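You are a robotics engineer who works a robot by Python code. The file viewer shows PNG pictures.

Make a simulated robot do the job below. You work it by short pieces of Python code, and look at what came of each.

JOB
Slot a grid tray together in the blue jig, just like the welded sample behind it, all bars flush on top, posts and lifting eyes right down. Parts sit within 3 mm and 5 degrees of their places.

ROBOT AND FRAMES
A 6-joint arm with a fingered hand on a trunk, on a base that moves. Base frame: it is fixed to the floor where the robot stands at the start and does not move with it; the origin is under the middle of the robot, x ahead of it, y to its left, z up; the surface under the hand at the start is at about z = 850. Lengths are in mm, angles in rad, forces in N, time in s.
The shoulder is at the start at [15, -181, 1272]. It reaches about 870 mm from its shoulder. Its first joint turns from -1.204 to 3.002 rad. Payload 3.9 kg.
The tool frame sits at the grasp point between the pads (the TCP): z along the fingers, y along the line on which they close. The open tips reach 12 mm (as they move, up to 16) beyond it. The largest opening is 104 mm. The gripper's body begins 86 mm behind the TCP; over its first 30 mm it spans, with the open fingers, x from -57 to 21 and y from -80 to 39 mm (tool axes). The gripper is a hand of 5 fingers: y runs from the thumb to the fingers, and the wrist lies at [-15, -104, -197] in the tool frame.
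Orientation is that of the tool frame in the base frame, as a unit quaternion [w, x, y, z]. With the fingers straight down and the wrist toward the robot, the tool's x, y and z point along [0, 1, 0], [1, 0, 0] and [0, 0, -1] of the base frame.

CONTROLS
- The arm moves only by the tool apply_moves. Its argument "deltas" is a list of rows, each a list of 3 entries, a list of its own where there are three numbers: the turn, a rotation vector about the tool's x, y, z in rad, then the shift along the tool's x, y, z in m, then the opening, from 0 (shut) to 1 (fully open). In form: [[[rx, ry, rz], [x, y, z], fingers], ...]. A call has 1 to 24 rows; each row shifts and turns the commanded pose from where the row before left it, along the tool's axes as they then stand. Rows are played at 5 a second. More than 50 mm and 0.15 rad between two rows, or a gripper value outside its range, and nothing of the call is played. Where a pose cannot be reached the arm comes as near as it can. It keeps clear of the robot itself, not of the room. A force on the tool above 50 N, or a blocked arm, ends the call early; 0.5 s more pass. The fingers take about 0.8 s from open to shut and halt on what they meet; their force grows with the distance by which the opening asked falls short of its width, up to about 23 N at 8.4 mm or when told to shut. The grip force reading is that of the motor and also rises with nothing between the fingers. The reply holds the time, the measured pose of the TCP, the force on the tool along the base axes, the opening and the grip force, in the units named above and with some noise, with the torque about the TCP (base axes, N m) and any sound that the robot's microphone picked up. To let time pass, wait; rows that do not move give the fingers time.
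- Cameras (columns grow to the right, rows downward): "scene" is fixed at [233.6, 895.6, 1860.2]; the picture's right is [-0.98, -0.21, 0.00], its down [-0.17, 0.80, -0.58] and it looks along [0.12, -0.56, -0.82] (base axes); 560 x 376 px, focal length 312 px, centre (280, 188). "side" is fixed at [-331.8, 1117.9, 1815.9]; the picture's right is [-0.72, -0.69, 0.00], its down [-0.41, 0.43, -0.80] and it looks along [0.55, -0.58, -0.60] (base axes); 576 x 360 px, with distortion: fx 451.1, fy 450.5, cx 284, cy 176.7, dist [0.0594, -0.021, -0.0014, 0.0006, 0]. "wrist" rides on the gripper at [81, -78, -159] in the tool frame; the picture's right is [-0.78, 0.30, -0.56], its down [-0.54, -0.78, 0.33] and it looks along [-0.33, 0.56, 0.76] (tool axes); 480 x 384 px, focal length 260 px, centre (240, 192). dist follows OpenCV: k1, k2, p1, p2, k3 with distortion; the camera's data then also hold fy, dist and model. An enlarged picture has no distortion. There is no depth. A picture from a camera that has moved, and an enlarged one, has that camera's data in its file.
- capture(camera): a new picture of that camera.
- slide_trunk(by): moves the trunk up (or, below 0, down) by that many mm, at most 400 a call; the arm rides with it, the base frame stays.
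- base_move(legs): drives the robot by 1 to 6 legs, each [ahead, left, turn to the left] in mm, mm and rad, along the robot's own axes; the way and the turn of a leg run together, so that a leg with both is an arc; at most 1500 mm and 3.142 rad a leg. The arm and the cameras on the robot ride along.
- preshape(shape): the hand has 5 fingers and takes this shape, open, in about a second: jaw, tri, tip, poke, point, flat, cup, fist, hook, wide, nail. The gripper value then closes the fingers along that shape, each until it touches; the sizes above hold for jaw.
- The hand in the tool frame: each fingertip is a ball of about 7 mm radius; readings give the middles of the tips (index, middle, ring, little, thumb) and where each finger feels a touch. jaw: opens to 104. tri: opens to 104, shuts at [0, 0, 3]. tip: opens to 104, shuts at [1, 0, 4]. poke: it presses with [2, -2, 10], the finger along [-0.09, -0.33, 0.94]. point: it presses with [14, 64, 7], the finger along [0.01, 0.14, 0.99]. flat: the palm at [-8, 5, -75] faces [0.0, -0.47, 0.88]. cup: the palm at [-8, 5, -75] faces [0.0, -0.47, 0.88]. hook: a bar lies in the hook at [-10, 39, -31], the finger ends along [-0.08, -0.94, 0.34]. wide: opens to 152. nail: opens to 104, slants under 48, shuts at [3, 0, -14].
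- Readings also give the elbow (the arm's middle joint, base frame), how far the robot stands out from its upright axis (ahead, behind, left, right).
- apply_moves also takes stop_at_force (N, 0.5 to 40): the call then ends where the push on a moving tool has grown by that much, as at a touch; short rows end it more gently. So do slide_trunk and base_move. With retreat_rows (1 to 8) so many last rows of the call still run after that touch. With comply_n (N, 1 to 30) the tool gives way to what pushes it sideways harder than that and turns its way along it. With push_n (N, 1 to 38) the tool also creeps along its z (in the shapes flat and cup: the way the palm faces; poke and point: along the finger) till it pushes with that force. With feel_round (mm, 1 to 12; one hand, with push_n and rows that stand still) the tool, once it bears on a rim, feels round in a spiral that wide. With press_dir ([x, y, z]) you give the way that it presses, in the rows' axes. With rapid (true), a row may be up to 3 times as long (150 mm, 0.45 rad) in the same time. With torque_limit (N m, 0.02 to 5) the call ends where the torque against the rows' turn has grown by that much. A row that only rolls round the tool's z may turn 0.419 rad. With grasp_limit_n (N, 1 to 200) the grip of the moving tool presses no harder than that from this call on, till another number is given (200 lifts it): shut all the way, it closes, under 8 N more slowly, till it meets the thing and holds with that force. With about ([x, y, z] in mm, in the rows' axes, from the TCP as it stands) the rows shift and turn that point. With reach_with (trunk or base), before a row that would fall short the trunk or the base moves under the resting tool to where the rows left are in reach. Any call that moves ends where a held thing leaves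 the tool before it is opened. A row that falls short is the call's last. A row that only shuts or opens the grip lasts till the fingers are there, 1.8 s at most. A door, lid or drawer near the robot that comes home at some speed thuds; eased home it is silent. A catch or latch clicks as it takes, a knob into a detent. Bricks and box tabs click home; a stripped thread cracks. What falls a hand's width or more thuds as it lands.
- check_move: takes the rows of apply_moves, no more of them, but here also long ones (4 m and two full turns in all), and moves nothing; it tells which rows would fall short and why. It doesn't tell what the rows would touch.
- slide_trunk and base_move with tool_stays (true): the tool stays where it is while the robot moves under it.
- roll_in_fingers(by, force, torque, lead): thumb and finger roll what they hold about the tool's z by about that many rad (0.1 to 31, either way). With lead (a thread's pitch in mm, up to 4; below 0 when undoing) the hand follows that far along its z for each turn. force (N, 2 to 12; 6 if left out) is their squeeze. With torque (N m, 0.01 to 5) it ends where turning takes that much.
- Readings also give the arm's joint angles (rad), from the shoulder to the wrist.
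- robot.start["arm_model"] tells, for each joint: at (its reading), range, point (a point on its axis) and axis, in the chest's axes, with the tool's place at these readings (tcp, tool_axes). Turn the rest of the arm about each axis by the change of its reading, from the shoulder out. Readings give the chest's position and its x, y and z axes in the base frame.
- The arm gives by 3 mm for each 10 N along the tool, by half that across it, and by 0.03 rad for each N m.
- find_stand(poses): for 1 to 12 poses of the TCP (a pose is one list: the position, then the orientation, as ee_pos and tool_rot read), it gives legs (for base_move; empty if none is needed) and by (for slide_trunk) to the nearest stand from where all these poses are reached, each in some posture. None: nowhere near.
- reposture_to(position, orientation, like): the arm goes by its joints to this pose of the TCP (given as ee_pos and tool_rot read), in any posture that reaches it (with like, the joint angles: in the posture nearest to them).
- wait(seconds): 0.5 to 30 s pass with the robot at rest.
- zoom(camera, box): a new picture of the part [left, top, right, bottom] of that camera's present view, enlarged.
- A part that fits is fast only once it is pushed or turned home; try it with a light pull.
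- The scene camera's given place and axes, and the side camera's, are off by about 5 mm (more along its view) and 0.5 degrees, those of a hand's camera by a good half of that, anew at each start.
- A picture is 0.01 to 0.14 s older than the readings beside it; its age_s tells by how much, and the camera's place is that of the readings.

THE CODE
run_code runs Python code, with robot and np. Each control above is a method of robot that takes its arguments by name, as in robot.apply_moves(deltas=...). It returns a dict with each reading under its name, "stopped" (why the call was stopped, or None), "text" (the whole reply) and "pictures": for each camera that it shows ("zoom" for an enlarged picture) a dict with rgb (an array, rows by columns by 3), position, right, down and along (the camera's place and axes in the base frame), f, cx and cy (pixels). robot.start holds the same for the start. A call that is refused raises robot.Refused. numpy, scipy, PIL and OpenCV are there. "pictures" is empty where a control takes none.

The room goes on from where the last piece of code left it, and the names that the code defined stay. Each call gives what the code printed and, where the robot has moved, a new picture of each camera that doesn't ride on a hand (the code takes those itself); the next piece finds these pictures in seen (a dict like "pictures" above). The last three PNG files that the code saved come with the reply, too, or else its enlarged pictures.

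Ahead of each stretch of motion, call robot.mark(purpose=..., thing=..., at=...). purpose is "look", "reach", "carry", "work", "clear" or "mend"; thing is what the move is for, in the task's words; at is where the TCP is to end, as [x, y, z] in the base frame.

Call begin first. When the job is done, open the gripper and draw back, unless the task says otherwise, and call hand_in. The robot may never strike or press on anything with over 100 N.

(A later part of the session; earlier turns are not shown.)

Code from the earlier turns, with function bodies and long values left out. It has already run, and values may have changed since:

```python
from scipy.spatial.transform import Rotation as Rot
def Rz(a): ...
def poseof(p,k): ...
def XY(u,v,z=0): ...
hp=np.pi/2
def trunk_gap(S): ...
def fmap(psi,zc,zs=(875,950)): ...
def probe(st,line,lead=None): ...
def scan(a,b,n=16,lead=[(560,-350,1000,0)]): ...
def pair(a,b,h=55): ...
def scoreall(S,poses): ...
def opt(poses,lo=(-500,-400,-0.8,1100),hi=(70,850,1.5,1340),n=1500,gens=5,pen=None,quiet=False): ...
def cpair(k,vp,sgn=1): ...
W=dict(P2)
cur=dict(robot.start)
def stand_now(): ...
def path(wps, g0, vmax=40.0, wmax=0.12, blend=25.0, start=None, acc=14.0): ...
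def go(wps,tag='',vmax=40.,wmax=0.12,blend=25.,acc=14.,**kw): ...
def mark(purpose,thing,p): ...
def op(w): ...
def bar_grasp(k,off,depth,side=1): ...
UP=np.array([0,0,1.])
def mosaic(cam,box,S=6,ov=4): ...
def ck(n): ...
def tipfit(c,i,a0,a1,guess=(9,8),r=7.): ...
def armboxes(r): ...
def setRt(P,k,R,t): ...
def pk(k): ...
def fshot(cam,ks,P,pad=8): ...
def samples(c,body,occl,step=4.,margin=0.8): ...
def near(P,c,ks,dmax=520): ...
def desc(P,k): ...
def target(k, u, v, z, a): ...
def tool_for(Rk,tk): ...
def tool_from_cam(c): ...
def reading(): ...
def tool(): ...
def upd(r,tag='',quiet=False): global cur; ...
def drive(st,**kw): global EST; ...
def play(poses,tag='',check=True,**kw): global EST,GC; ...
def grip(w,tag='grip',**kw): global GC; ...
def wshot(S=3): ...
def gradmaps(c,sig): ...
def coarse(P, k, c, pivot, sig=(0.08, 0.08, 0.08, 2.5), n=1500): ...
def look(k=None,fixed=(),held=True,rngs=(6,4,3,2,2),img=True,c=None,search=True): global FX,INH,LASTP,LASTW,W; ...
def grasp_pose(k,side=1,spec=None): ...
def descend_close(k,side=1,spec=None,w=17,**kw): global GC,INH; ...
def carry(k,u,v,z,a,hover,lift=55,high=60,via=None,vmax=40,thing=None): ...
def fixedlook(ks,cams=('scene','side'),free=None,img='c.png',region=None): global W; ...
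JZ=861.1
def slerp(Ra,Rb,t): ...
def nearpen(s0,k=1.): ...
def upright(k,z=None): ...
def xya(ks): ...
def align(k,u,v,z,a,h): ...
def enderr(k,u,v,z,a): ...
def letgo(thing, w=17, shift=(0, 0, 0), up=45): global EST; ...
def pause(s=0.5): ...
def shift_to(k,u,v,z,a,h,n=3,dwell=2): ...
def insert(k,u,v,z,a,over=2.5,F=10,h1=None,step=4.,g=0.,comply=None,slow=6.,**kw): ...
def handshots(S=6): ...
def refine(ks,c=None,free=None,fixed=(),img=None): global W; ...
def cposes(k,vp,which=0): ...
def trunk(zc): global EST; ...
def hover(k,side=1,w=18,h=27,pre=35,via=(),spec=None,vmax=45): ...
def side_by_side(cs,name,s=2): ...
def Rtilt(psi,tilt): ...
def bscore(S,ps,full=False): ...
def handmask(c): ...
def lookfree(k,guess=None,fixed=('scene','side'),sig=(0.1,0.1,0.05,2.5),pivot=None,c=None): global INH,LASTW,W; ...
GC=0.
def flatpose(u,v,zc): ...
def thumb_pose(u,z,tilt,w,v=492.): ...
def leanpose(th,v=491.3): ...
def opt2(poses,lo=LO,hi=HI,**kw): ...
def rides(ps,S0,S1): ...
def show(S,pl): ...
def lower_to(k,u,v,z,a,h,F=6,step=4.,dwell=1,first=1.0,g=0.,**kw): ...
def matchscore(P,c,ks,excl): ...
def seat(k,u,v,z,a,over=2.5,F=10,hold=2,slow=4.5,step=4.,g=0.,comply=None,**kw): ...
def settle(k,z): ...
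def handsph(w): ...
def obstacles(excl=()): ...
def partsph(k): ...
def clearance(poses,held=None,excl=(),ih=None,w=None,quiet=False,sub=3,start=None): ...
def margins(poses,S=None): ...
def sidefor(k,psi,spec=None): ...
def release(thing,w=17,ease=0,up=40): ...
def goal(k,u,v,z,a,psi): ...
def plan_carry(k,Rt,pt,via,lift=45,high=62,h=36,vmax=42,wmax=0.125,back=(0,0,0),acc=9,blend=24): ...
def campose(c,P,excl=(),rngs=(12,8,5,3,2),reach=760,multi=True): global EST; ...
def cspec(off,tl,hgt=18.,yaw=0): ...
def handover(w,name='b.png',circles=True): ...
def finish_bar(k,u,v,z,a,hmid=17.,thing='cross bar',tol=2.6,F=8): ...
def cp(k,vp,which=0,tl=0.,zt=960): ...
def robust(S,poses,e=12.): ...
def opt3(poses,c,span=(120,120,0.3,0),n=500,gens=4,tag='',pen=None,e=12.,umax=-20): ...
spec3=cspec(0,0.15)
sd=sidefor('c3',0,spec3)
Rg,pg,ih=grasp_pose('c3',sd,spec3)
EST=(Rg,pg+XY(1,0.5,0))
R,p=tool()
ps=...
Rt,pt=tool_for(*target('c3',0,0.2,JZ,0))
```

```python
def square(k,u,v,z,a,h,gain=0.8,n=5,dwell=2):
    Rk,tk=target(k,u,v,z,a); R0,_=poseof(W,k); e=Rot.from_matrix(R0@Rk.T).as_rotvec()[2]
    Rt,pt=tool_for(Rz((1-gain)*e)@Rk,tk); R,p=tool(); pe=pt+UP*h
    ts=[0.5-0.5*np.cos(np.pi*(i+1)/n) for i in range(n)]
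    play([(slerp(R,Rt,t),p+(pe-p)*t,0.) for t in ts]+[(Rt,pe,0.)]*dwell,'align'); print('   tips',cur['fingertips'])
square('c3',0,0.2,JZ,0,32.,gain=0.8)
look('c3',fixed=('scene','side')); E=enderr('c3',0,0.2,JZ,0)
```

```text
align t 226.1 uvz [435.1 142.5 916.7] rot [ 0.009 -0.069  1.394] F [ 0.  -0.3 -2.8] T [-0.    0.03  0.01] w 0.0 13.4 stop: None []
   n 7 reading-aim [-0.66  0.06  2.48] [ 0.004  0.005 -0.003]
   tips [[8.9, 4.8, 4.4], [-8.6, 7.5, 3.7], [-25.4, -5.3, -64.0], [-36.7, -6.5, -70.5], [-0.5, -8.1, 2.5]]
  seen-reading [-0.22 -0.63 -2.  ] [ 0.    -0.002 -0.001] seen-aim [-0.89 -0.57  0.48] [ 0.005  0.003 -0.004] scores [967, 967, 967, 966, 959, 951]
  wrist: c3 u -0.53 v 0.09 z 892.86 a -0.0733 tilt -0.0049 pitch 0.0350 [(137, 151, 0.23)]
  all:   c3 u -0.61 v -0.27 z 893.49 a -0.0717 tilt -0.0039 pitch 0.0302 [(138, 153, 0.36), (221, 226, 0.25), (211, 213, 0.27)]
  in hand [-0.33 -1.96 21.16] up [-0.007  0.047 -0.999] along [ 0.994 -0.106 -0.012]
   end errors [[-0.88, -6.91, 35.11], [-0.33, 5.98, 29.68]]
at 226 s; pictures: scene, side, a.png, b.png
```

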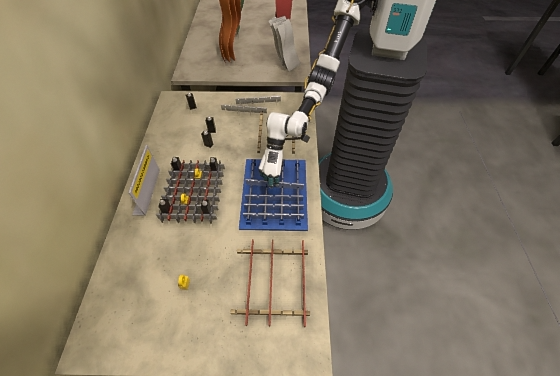

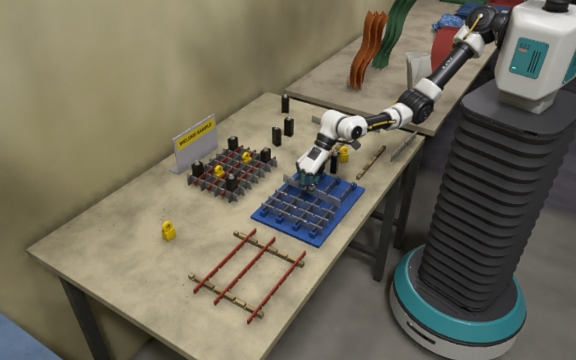

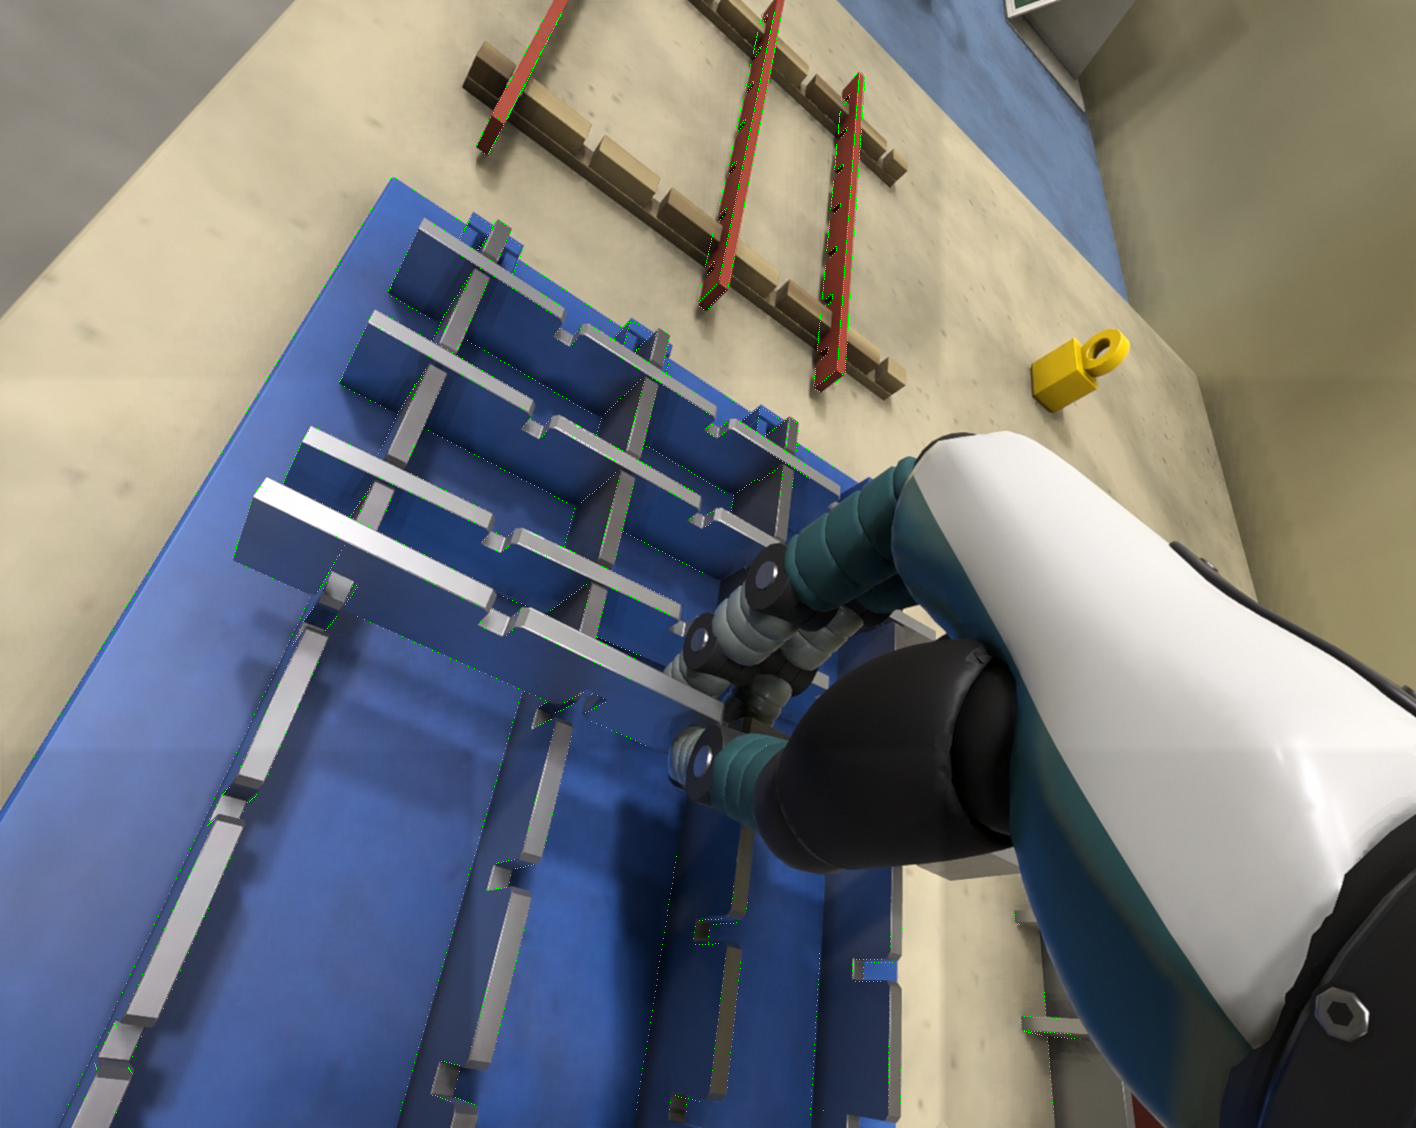

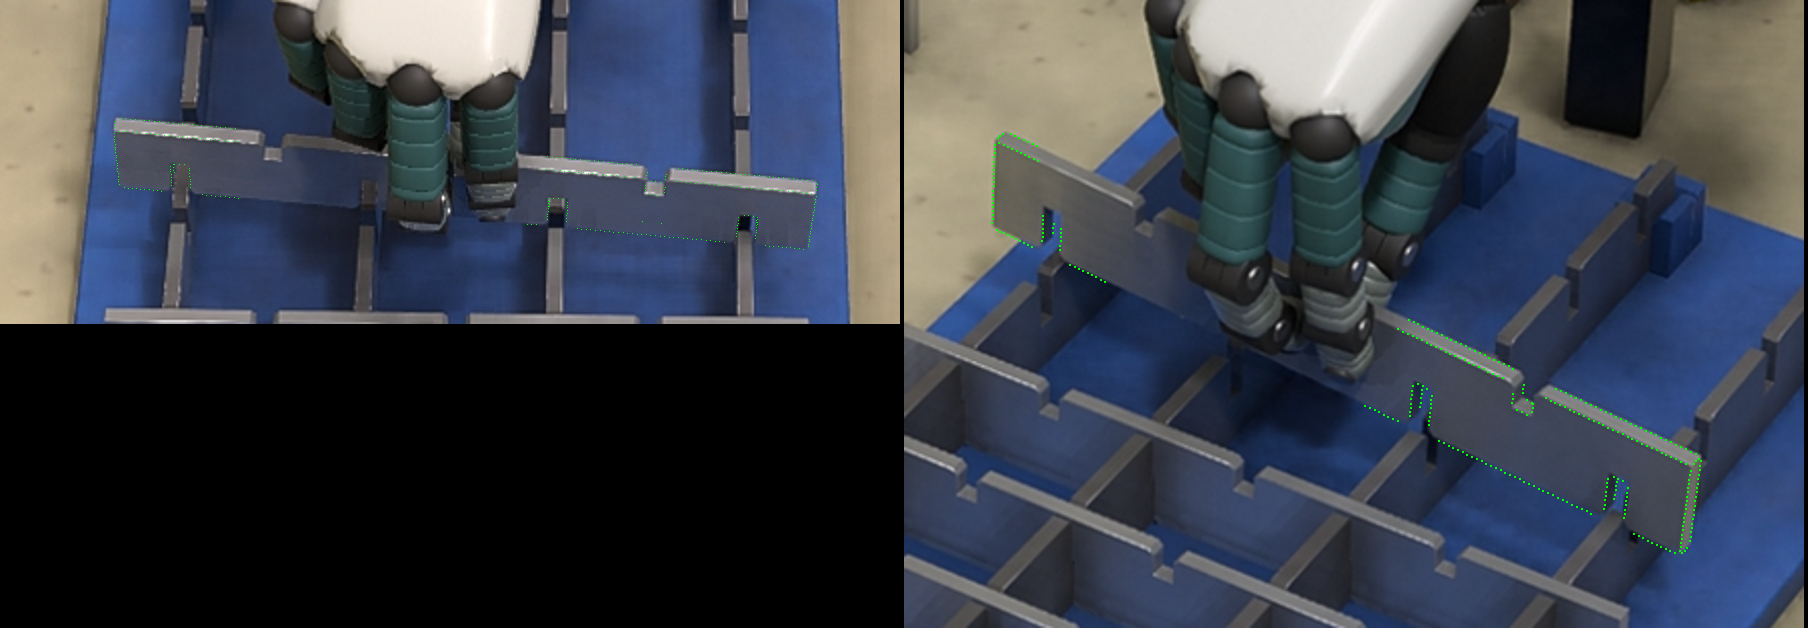

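```python
for i in range(2):
    e=EST; pause(1.0); EST=e
    look('c3',img=(i==1)); E=enderr('c3',0,0.2,JZ,0)
```

```text
wait t 227.1 uvz [435.2 142.6 916.7] rot [ 0.009 -0.069  1.394] F [ 0.9  0.  -2.2] T [-0.    0.03 -0.01] w 0.0 13.5 stop: None []
   tips [[8.9, 4.8, 4.4], [-8.6, 7.5, 3.7], [-25.4, -5.3, -64.0], [-36.7, -6.5, -70.5], [-0.5, -8.1, 2.5]]
  seen-reading [-0.21 -0.66 -1.97] [ 0.001 -0.002 -0.002] seen-aim [0.13 0.05 0.03] [ 0.  0. -0.] scores [978, 978, 977, 977, 974, 950]
  wrist: c3 u -0.42 v 0.16 z 892.85 a -0.0731 tilt -0.0050 pitch 0.0335 [(137, 151, 0.24)]
  in hand [-0.29 -1.63 21.85] up [-0.003  0.046 -0.999] along [ 0.994 -0.105 -0.008]
   end errors [[-0.71, -6.62, 34.76], [-0.13, 6.53, 28.74]]
wait t 228.1 uvz [435.1 142.6 916.7] rot [ 0.012 -0.069  1.394] F [ 0.4  0.1 -1.2] T [-0.04 -0.02  0.02] w 0.0 13.5 stop: None []
   tips [[8.9, 4.8, 4.4], [-8.6, 7.5, 3.7], [-25.4, -5.3, -64.0], [-36.7, -6.5, -70.5], [-0.5, -8.1, 2.5]]
  seen-reading [-0.22 -0.66 -2.01] [-0.002 -0.004 -0.002] seen-aim [-0.1   0.02 -0.03] [-0. -0.  0.] scores [977, 976, 976, 976, 974, 942]
  wrist: c3 u -0.53 v 0.18 z 892.77 a -0.0728 tilt -0.0051 pitch 0.0331 [(139, 152, 0.22)]
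  in hand [-0.29 -1.62 21.89] up [-0.004  0.046 -0.999] along [ 0.994 -0.105 -0.009]
   end errors [[-0.82, -6.57, 34.64], [-0.24, 6.54, 28.7]]
at 228 s; pictures: scene, side, a.png
```

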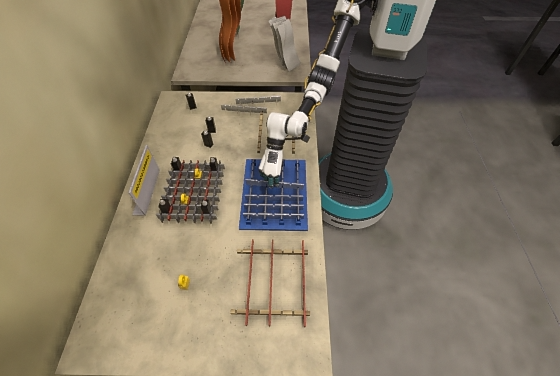

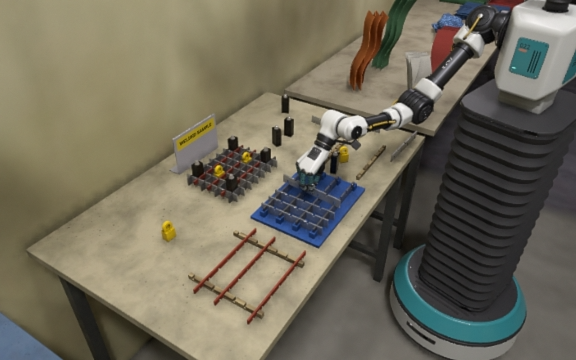

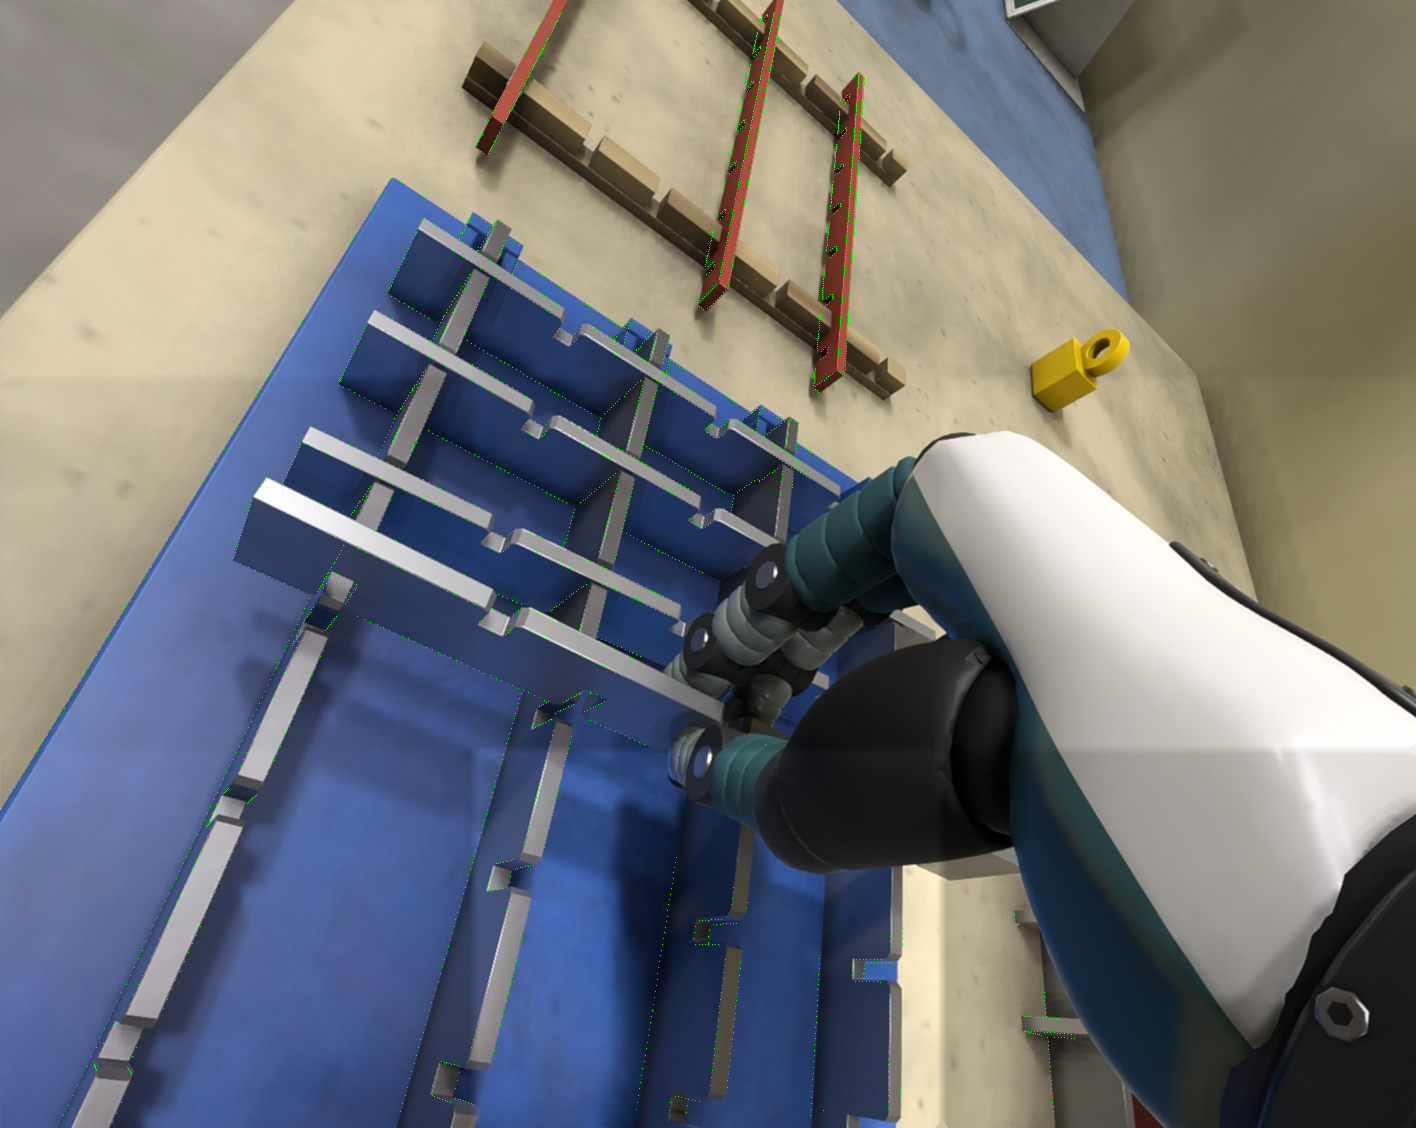

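```python
square('c3',0,0.2,JZ,0,32.,gain=0.95)
look('c3',fixed=('scene','side')); E=enderr('c3',0,0.2,JZ,0)
```

```text
align t 229.6 uvz [438.1 142.9 917.7] rot [ 0.032 -0.042  1.464] F [-1.  -1.1 -2.5] T [-0.03  0.01  0.02] w 0.0 13.2 stop: None []
   n 7 reading-aim [2.   0.84 2.66] [ 0.002 -0.     0.003]
   tips [[8.9, 4.8, 4.4], [-8.6, 7.5, 3.7], [-25.4, -5.3, -64.0], [-36.7, -6.5, -70.5], [-0.5, -8.1, 2.5]]
  seen-reading [-1.99 -0.72 -2.42] [-0.001 -0.002 -0.002] seen-aim [0.01 0.12 0.24] [ 0.    -0.002  0.001] scores [1052, 1052, 1051, 1050, 1050, 1048]
  wrist: c3 u 0.06 v 0.31 z 893.44 a -0.0095 tilt -0.0001 pitch 0.0040 [(140, 152, 0.21)]
  all:   c3 u 0.04 v 0.12 z 893.80 a -0.0076 tilt 0.0016 pitch 0.0005 [(138, 153, 0.32), (223, 230, 0.22), (219, 220, 0.24)]
  in hand [-0.29 -1.81 21.42] up [-0.006  0.049 -0.999] along [ 0.995 -0.101 -0.01 ]
   end errors [[0.04, -0.77, 32.74], [0.05, 0.61, 32.65]]
at 230 s; pictures: scene, side, a.png, b.png
```

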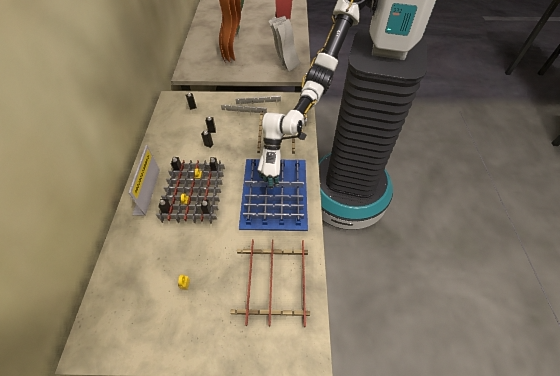

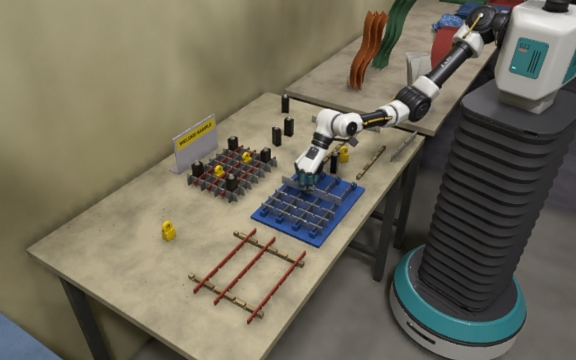

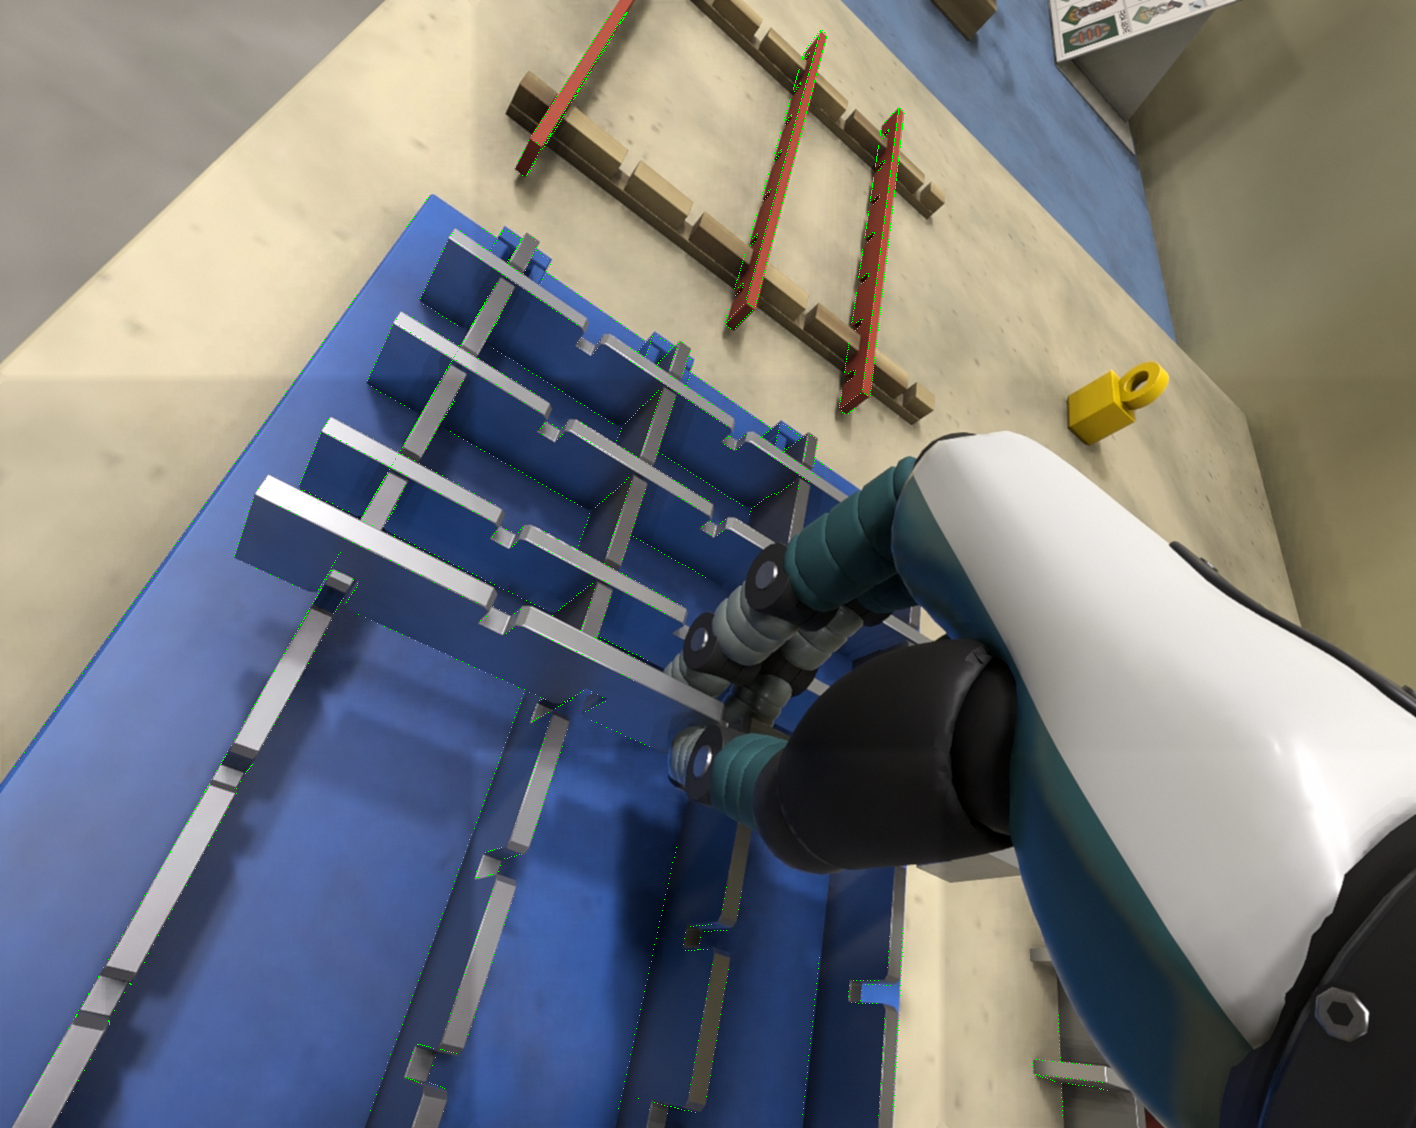

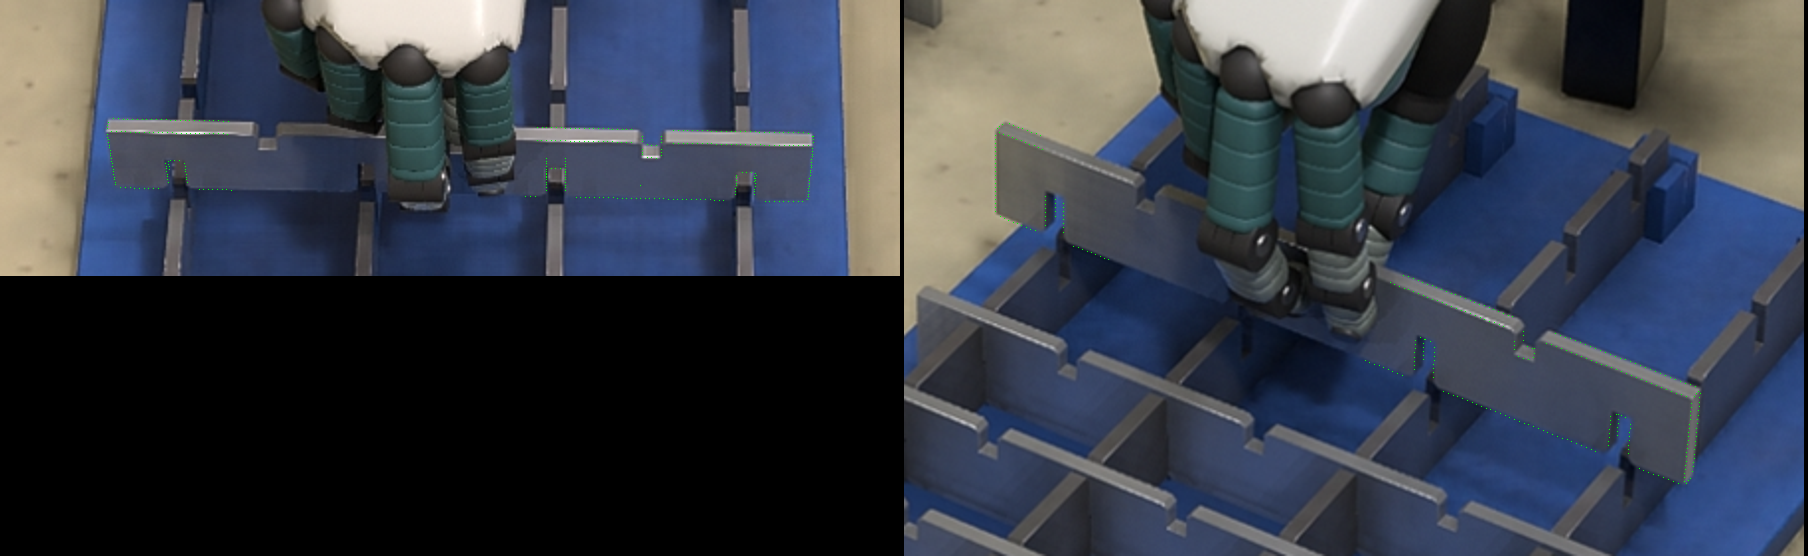

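```python
finish_bar('c3',0,0.2,JZ,0);
```

```text
lower t 231.4 uvz [437.9 143.2 901.4] rot [ 0.035 -0.039  1.472] F [-1.1 -0.3 -3.1] T [ 0.01 -0.02 -0.03] w 0.0 13.1 stop: None []
   n 7 reading-aim [1.79 1.03 1.82] [0.    0.005 0.003]
   tips [[8.9, 4.8, 4.4], [-8.6, 7.5, 3.7], [-25.4, -5.3, -64.0], [-36.7, -6.5, -70.5], [-0.5, -8.1, 2.5]]
  seen-reading [-1.4  -1.   -2.12] [-0.002 -0.004 -0.001] seen-aim [ 0.39  0.03 -0.31] [-0.002  0.001  0.001] scores [954, 953, 953, 952, 952, 948]
  wrist: c3 u 0.40 v 0.42 z 877.35 a -0.0013 tilt -0.0004 pitch 0.0034 [(138, 149, 0.25)]
  all:   c3 u 0.38 v 0.07 z 877.92 a -0.0000 tilt 0.0006 pitch -0.0011 [(135, 145, 0.32), (211, 217, 0.23), (196, 197, 0.3)]
  in hand [-0.32 -1.92 21.29] up [-0.006  0.047 -0.999] along [ 0.995 -0.099 -0.01 ]
   end errors [[0.38, -0.13, 16.72], [0.38, -0.12, 16.92]]
seat t 233.4 uvz [436.9 143.  884.2] rot [ 0.035 -0.042  1.472] F [-0.8  0.1  0.7] T [-0.01  0.   -0.02] w 0.0 12.9 stop: None []
   n 8 reading-aim [0.85 0.66 3.74] [0.003 0.003 0.001]
   tips [[8.9, 4.8, 4.4], [-8.6, 7.5, 3.7], [-25.4, -5.3, -64.0], [-36.7, -6.5, -70.5], [-0.5, -8.1, 2.5]]
  seen-reading [-0.58 -0.5  -1.34] [-0.002 -0.003 -0.001] seen-aim [0.27 0.16 2.41] [0.001 0.001 0.   ] scores [910, 910, 910, 909, 909, 900]
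  wrist: c3 u 0.29 v 0.40 z 861.20 a 0.0001 tilt 0.0147 pitch 0.0032 [(122, 135, 0.31)]
  all:   c3 u 0.30 v -0.08 z 861.87 a 0.0007 tilt 0.0169 pitch 0.0000 [(123, 136, 0.33), (203, 205, 0.21), (173, 174, 0.22)]
  in hand [-0.42 -2.35 20.91] up [-0.003  0.065 -0.998] along [ 0.995 -0.1   -0.01 ]
   end errors [[0.3, -0.21, 0.77], [0.3, -0.35, 0.77]]
at 233 s; pictures: scene, side, a.png, b.png
```

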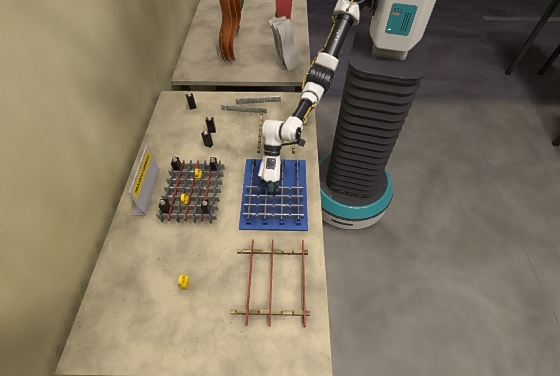

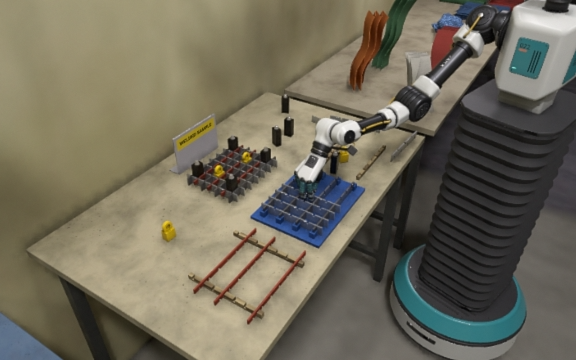

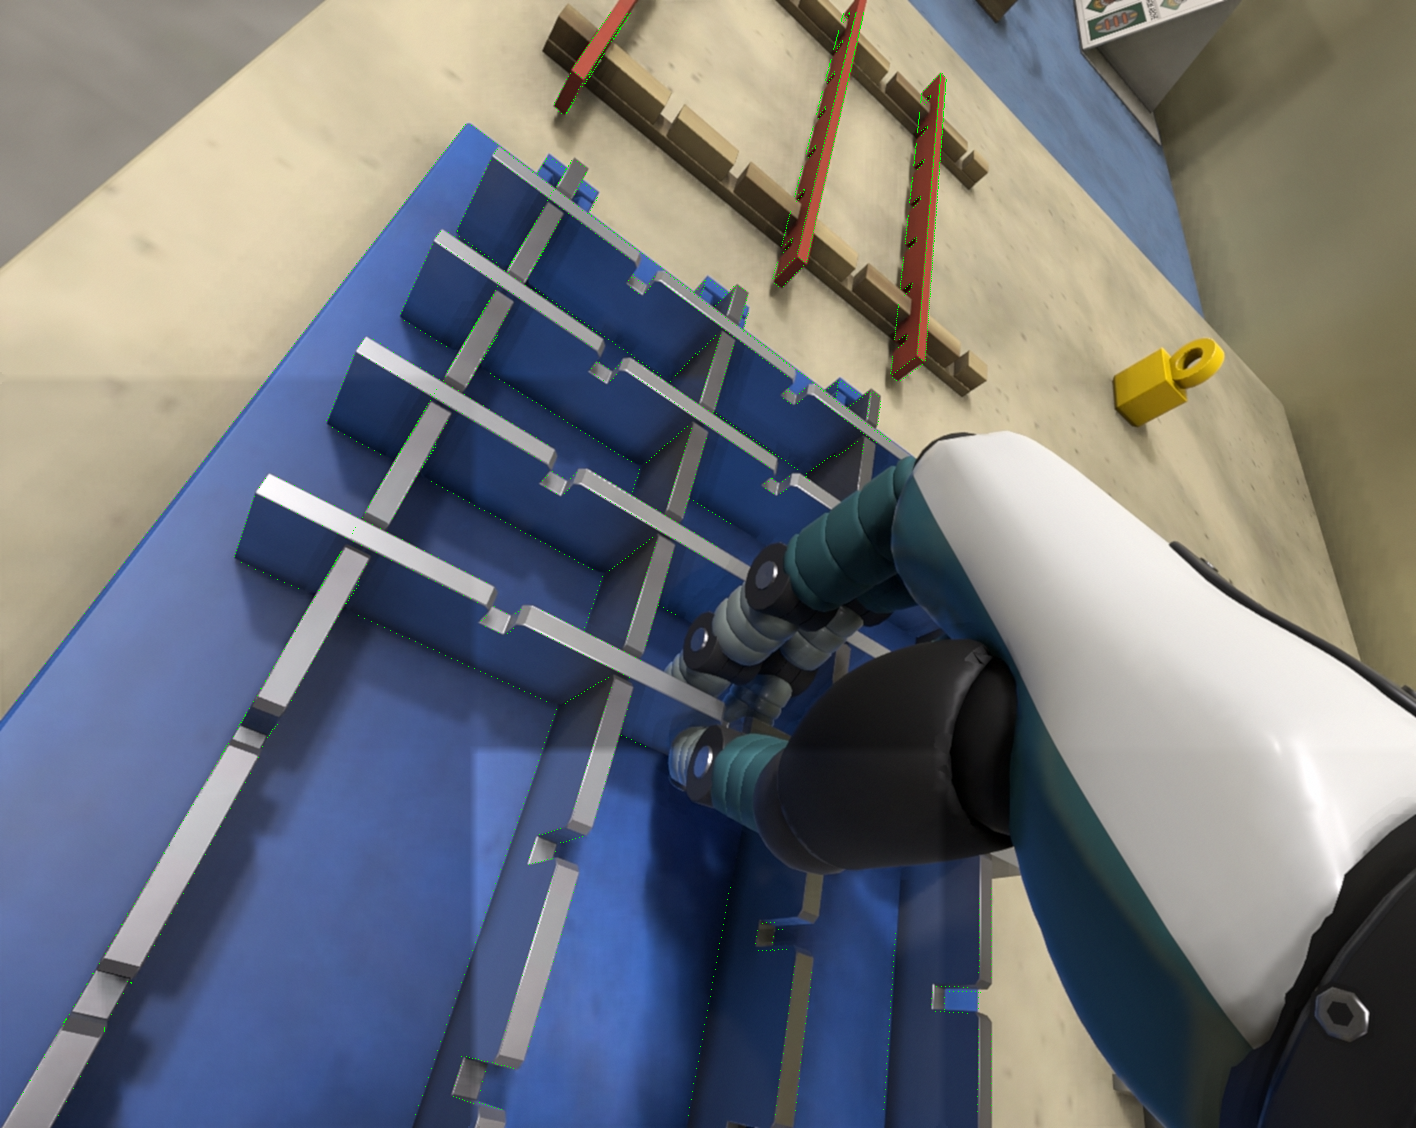

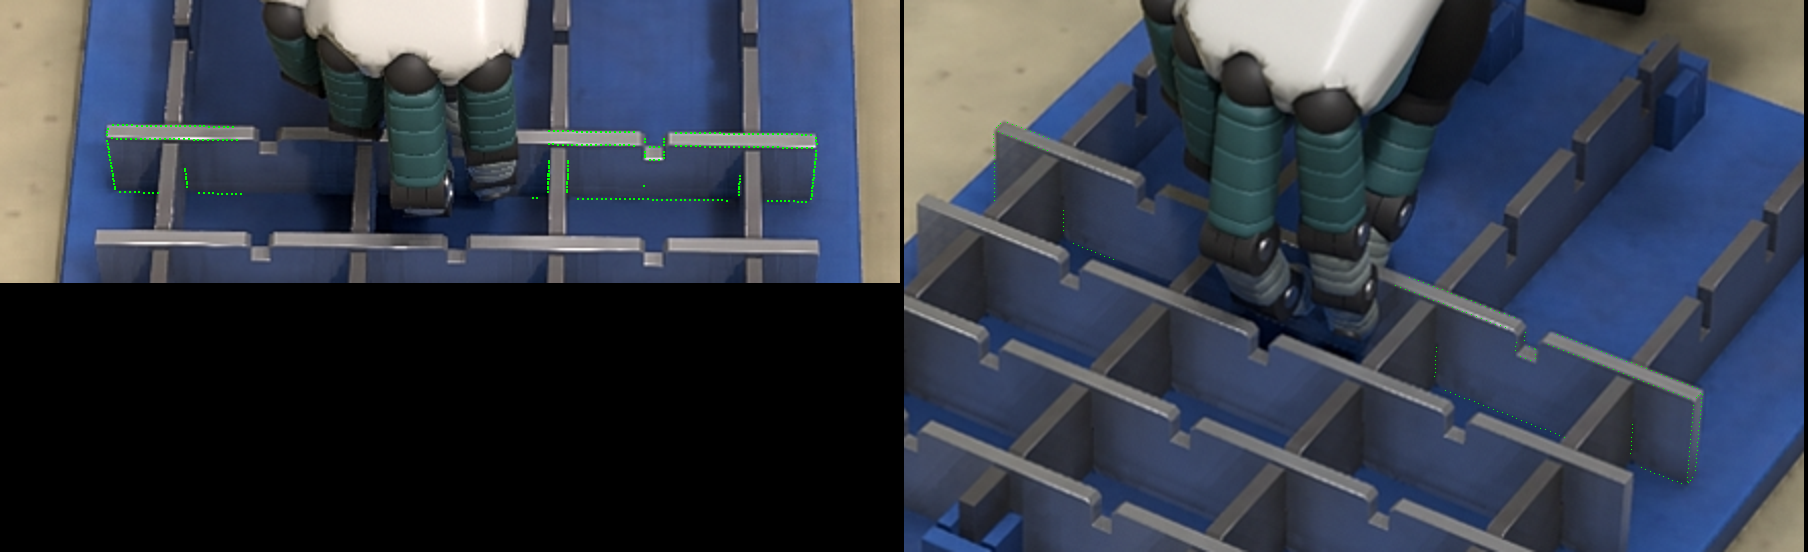

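```python
look('c3',img=False,c=LASTW); settle('c3',JZ)
S2=stand_now(); S3=opt3(cp('c4',-40,zt=965)+cp('c5',-80,zt=965),(-110,-300,0.87,1329),span=(50,60,0.15,0),tag='c45',e=8.)
a=rides((440,135,955,1.5,0.04),S2,S3); print(np.round(a,2)); a=np.array(a); b=np.array((597,-334,945,1.48,0))
show(S3,[tuple(a+(b-a)*t) for t in np.linspace(0,1,6)]+[(597,-334,871,1.48,0),(532,-401,871,1.69,0),(532,-401,925,1.69,0)])
R,p=tool(); mark('clear','cross bar',p+UP*70)
play([(R,p,0.),(R,p+XY(0,-1.5,0.5),op(11.5))],'open',check=False); print(cur['fingertips'],cur.get('touch')); R,p=tool()
ps=path([(R,p+XY(0,-0.5,28),op(11.5)),(Rtilt(1.5,0.04),XY(440,135,958),op(18))],GC,vmax=30,acc=10,blend=10)
clearance(ps); play(ps,'rise')
sd=sidefor('c4',1.5); Rg,pg,ih=grasp_pose('c4',sd); mark('reach','cross bar',pg)
drive(S3[:3]); look(None,img=True); fixedlook(['c4','c5','c6'],free=xya(['c4','c5','c6']),img=None)
```

```text
wrist: c3 u 0.28 v 0.37 z 861.19 a -0.0001 tilt 0.0149 pitch 0.0031 [(122, 134, 0.3)]
  in hand [-0.34 -1.91 21.61] up [-0.001  0.062 -0.998] along [ 0.995 -0.099 -0.007]
   c45 [-113.88 -299.79    0.86 1329.  ] 0.243 [436.41  61.19 883.     1.57   0.05]
[553.09 -24.77 955.     1.04   0.04]
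[553.09 -24.77 955.     1.04   0.04] [0.41] [ 0.72  0.25  1.13  0.4  -1.19 -0.3 ] [76.] [0.33]
[561.87 -86.61 953.     1.13   0.03] [0.43] [ 0.62  0.41  1.26  0.61 -1.25 -0.4 ] [88.] [0.34]
[ 570.65 -148.46  951.      1.22    0.02] [0.45] [ 0.53  0.57  1.32  0.83 -1.27 -0.5 ] [110.] [0.31]
[ 579.43 -210.31  949.      1.3     0.02] [0.53] [ 0.45  0.73  1.32  1.06 -1.27 -0.63] [131.] [0.27]
[ 588.22 -272.15  947.      1.39    0.01] [0.57] [ 0.39  0.88  1.26  1.28 -1.26 -0.81] [149.] [0.23]
[ 597.   -334.    945.      1.48    0.  ] [0.45] [ 0.37  0.98  1.13  1.45 -1.31 -1.04] [159.] [0.18]
[ 597.   -334.    871.      1.48    0.  ] [0.34] [ 0.49  0.84  0.84  1.34 -1.27 -1.26] [146.] [0.14]
[ 532.   -401.    871.      1.69    0.  ] [0.44] [ 0.02  1.08  1.17  1.75 -1.2  -1.38] [168.] [0.18]
[ 532.   -401.    925.      1.69    0.  ] [0.35] [-0.12  1.27  1.31  1.95 -1.11 -1.3 ] [180.] [0.14]
open t 234.2 uvz [437.7 139.8 881.9] rot [ 0.035 -0.039  1.472] F [ 0.4 -0.1  0.6] T [0.02 0.02 0.  ] w 8.4 0.1 stop: None []
   n 2 reading-aim [ 1.39 -1.19 -1.47] [0.001 0.005 0.001]
[[9.2, 11.7, 3.6], [-9.0, 12.6, 4.3], [-25.4, -5.3, -64.0], [-36.7, -6.5, -70.5], [-1.7, -14.5, 3.0]] None
   clearance [('c3', (1.7, 1, (-9, 13, 3))), ('c2', (5.7, 0, (-10, 27, -13))), ('d2', (8.0, 0, (-9, 24, -8))), ('d3', (11.9, 0, (9, 19, -8))), ('c1', (41.9, 0, (-9, 35, -28)))]
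rise t 235.9 uvz [440.9 133.3 956.8] rot [ 0.035 -0.025  1.502] F [-0.8 -0.4  0.6] T [ 0.01 -0.   -0.01] w 16.1 0.0 stop: None []
   n 6 reading-aim [ 0.94 -1.74 -1.2 ] [-0.001  0.008  0.002]
base t 237.7 uvz [551.9 -27.  957.5] rot [ 0.027 -0.032  1.046] F [ 0.7 -0.6  0.6] T [0.   0.02 0.01] w 16.2 0.0 stop: None []
  stand [-120.596 -301.41     0.865 1329.8  ]
  seen-reading [-1.36 -1.23 -1.96] [-0.001 -0.    -0.002] seen-aim [-1.36 -1.23 -1.96] [-0.001 -0.    -0.002] scores [1562, 1561, 1560, 1560, 1556, 1553]
   c4 u 160.69 v -475.24 z 850.00 a -0.0881 tilt 0.0000 pitch 0.0000 [(69, 71, 0.17), (73, 78, 0.15)]
   c5 u 95.56 v -542.26 z 850.00 a 0.1181 tilt 0.0000 pitch 0.0000 [None, (47, 47, 0.15)]
   c6 u -140.62 v -488.02 z 850.00 a 1.4941 tilt 0.0000 pitch 0.0000 [(180, 183, 0.26), (325, 347, 0.14)]
at 238 s; pictures: scene, side, a.png
```

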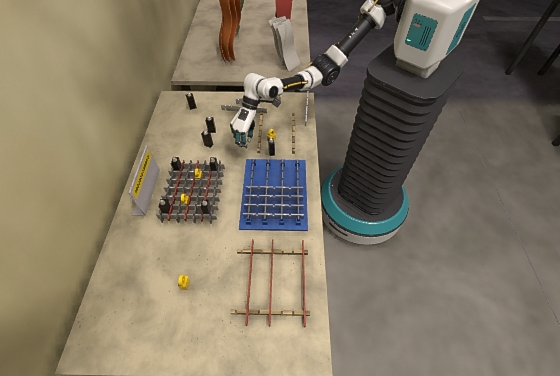

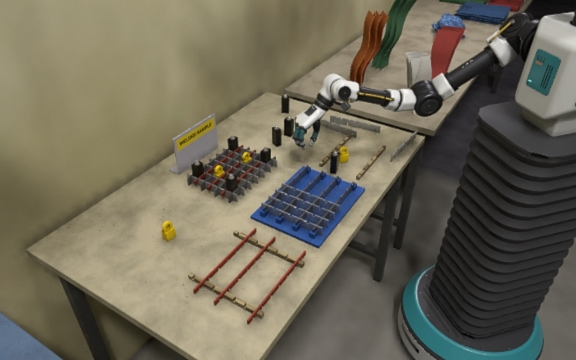

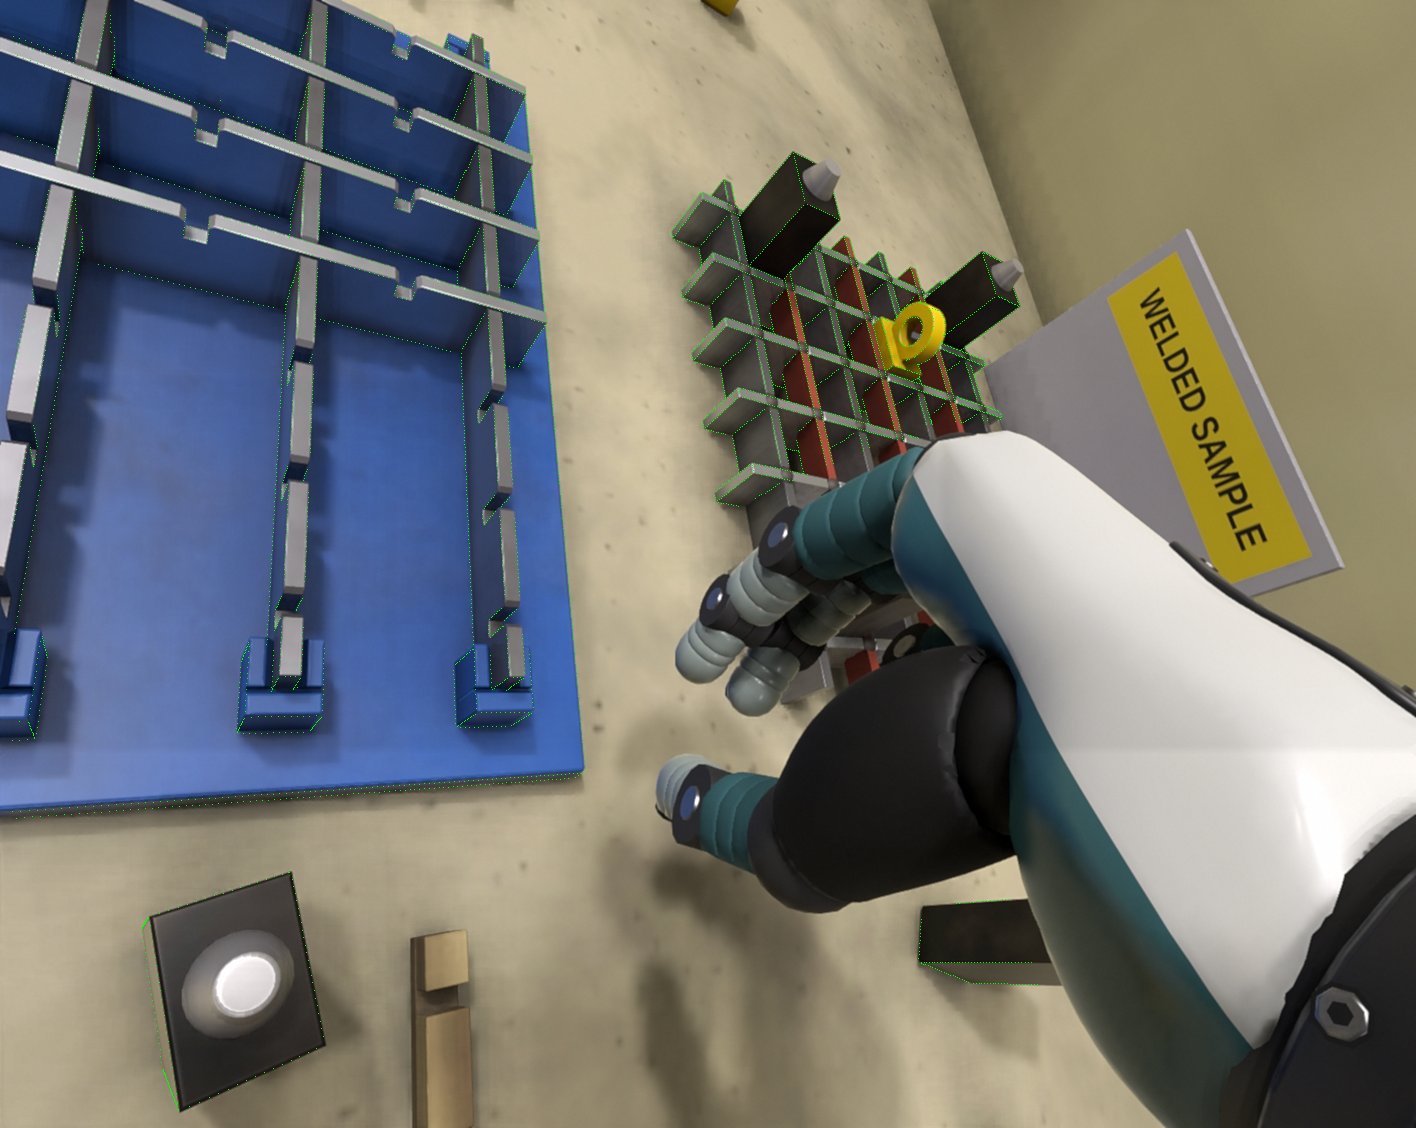

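```python
refine(['c7','c1','c2','c3','p1'])
S3=stand_now(); sd=sidefor('c4',1.5); Rg,pg,ih=grasp_pose('c4',sd); R,p=tool()
print(margins([(Rg,pg,0),(Rg,pg+UP*60,0)])); clearance([(Rg,pg,op(17)),(Rg,pg,op(2))],excl=['c4'],start=(Rg,pg+UP*70,op(18)),sub=8)
ps=path([(Rg,pg+UP*66+XY(-2,14,0),op(18)),(Rg,pg+UP*29,op(18))],GC,vmax=45,wmax=0.14,acc=10,blend=24)
print(len(ps),margins(ps)); cl=clearance(ps); assert cl[0][1][0]>8
mark('reach','cross bar',pg)
play(ps+[ps[-1]],'hover'); print(cur['fingertips'])
look(None); refine(['c4'],img='a.png',fixed=('scene',))
```

```text
c7 u 0.25 v 120.97 z 861.10 a 0.0004 tilt 0.0000 pitch 0.0000 [(76, 77, 0.22)]
   c1 u 0.39 v 80.53 z 861.73 a 0.0000 tilt 0.0000 pitch 0.0000 [(142, 161, 0.34)]
   c2 u 0.39 v 39.91 z 861.79 a 0.0018 tilt 0.0000 pitch 0.0000 [(178, 182, 0.28)]
   c3 u 0.45 v 0.44 z 861.10 a 0.0014 tilt 0.0000 pitch 0.0000 [(169, 178, 0.34)]
   p1 u 18.89 v -208.41 z 850.00 a 1.7836 tilt 0.0000 pitch 0.0000 [(78, 96, 0.34)]
[0.27, 0.41]
   clearance [('c5', (24.5, 0, (3, -26, -25))), ('p3', (120.5, 1, (-45, 24, -56))), ('p4', (177.2, 1, (-47, 19, -81))), ('e2', (182.1, 0, (11, 33, -35))), ('p2', (202.5, 0, (-9, 39, -34)))]
12 [0.43, 0.44, 0.45, 0.45, 0.47, 0.53, 0.6, 0.52, 0.46, 0.41, 0.38, 0.36]
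   clearance [('c4', (13.5, 11, (0, -17, 6))), ('c5', (34.7, 11, (0, -17, 6))), ('d1', (57.5, 0, (9, 17, 6))), ('p1', (73.3, 1, (0, -17, 6))), ('e2', (82.5, 3, (0, -17, 6)))]
hover t 240.6 uvz [ 598.6 -331.3  902.5] rot [ 0.023 -0.024  1.484] F [-0.1  0.2 -0.1] T [ 0.04 -0.02  0.  ] w 16.2 0.1 stop: None []
   n 13 reading-aim [1.48 2.88 2.  ] [0.    0.    0.002]
[[9.0, 16.1, 3.3], [-8.7, 16.1, 3.6], [-24.7, -6.5, -54.0], [-36.3, -7.1, -61.9], [0.0, -16.2, 3.0]]
  seen-reading [-1.53 -0.47 -2.26] [-0.001 -0.003 -0.004] seen-aim [-0.05  2.4  -0.26] [-0.001 -0.002 -0.002] scores [1404, 1401, 1398, 1397, 1393, 1389]
   c4 u 160.88 v -475.22 z 850.00 a -0.0892 tilt 0.0000 pitch 0.0000 [(150, 156, 0.43), (222, 239, 0.23)]
at 241 s; pictures: scene, side, a.png
```

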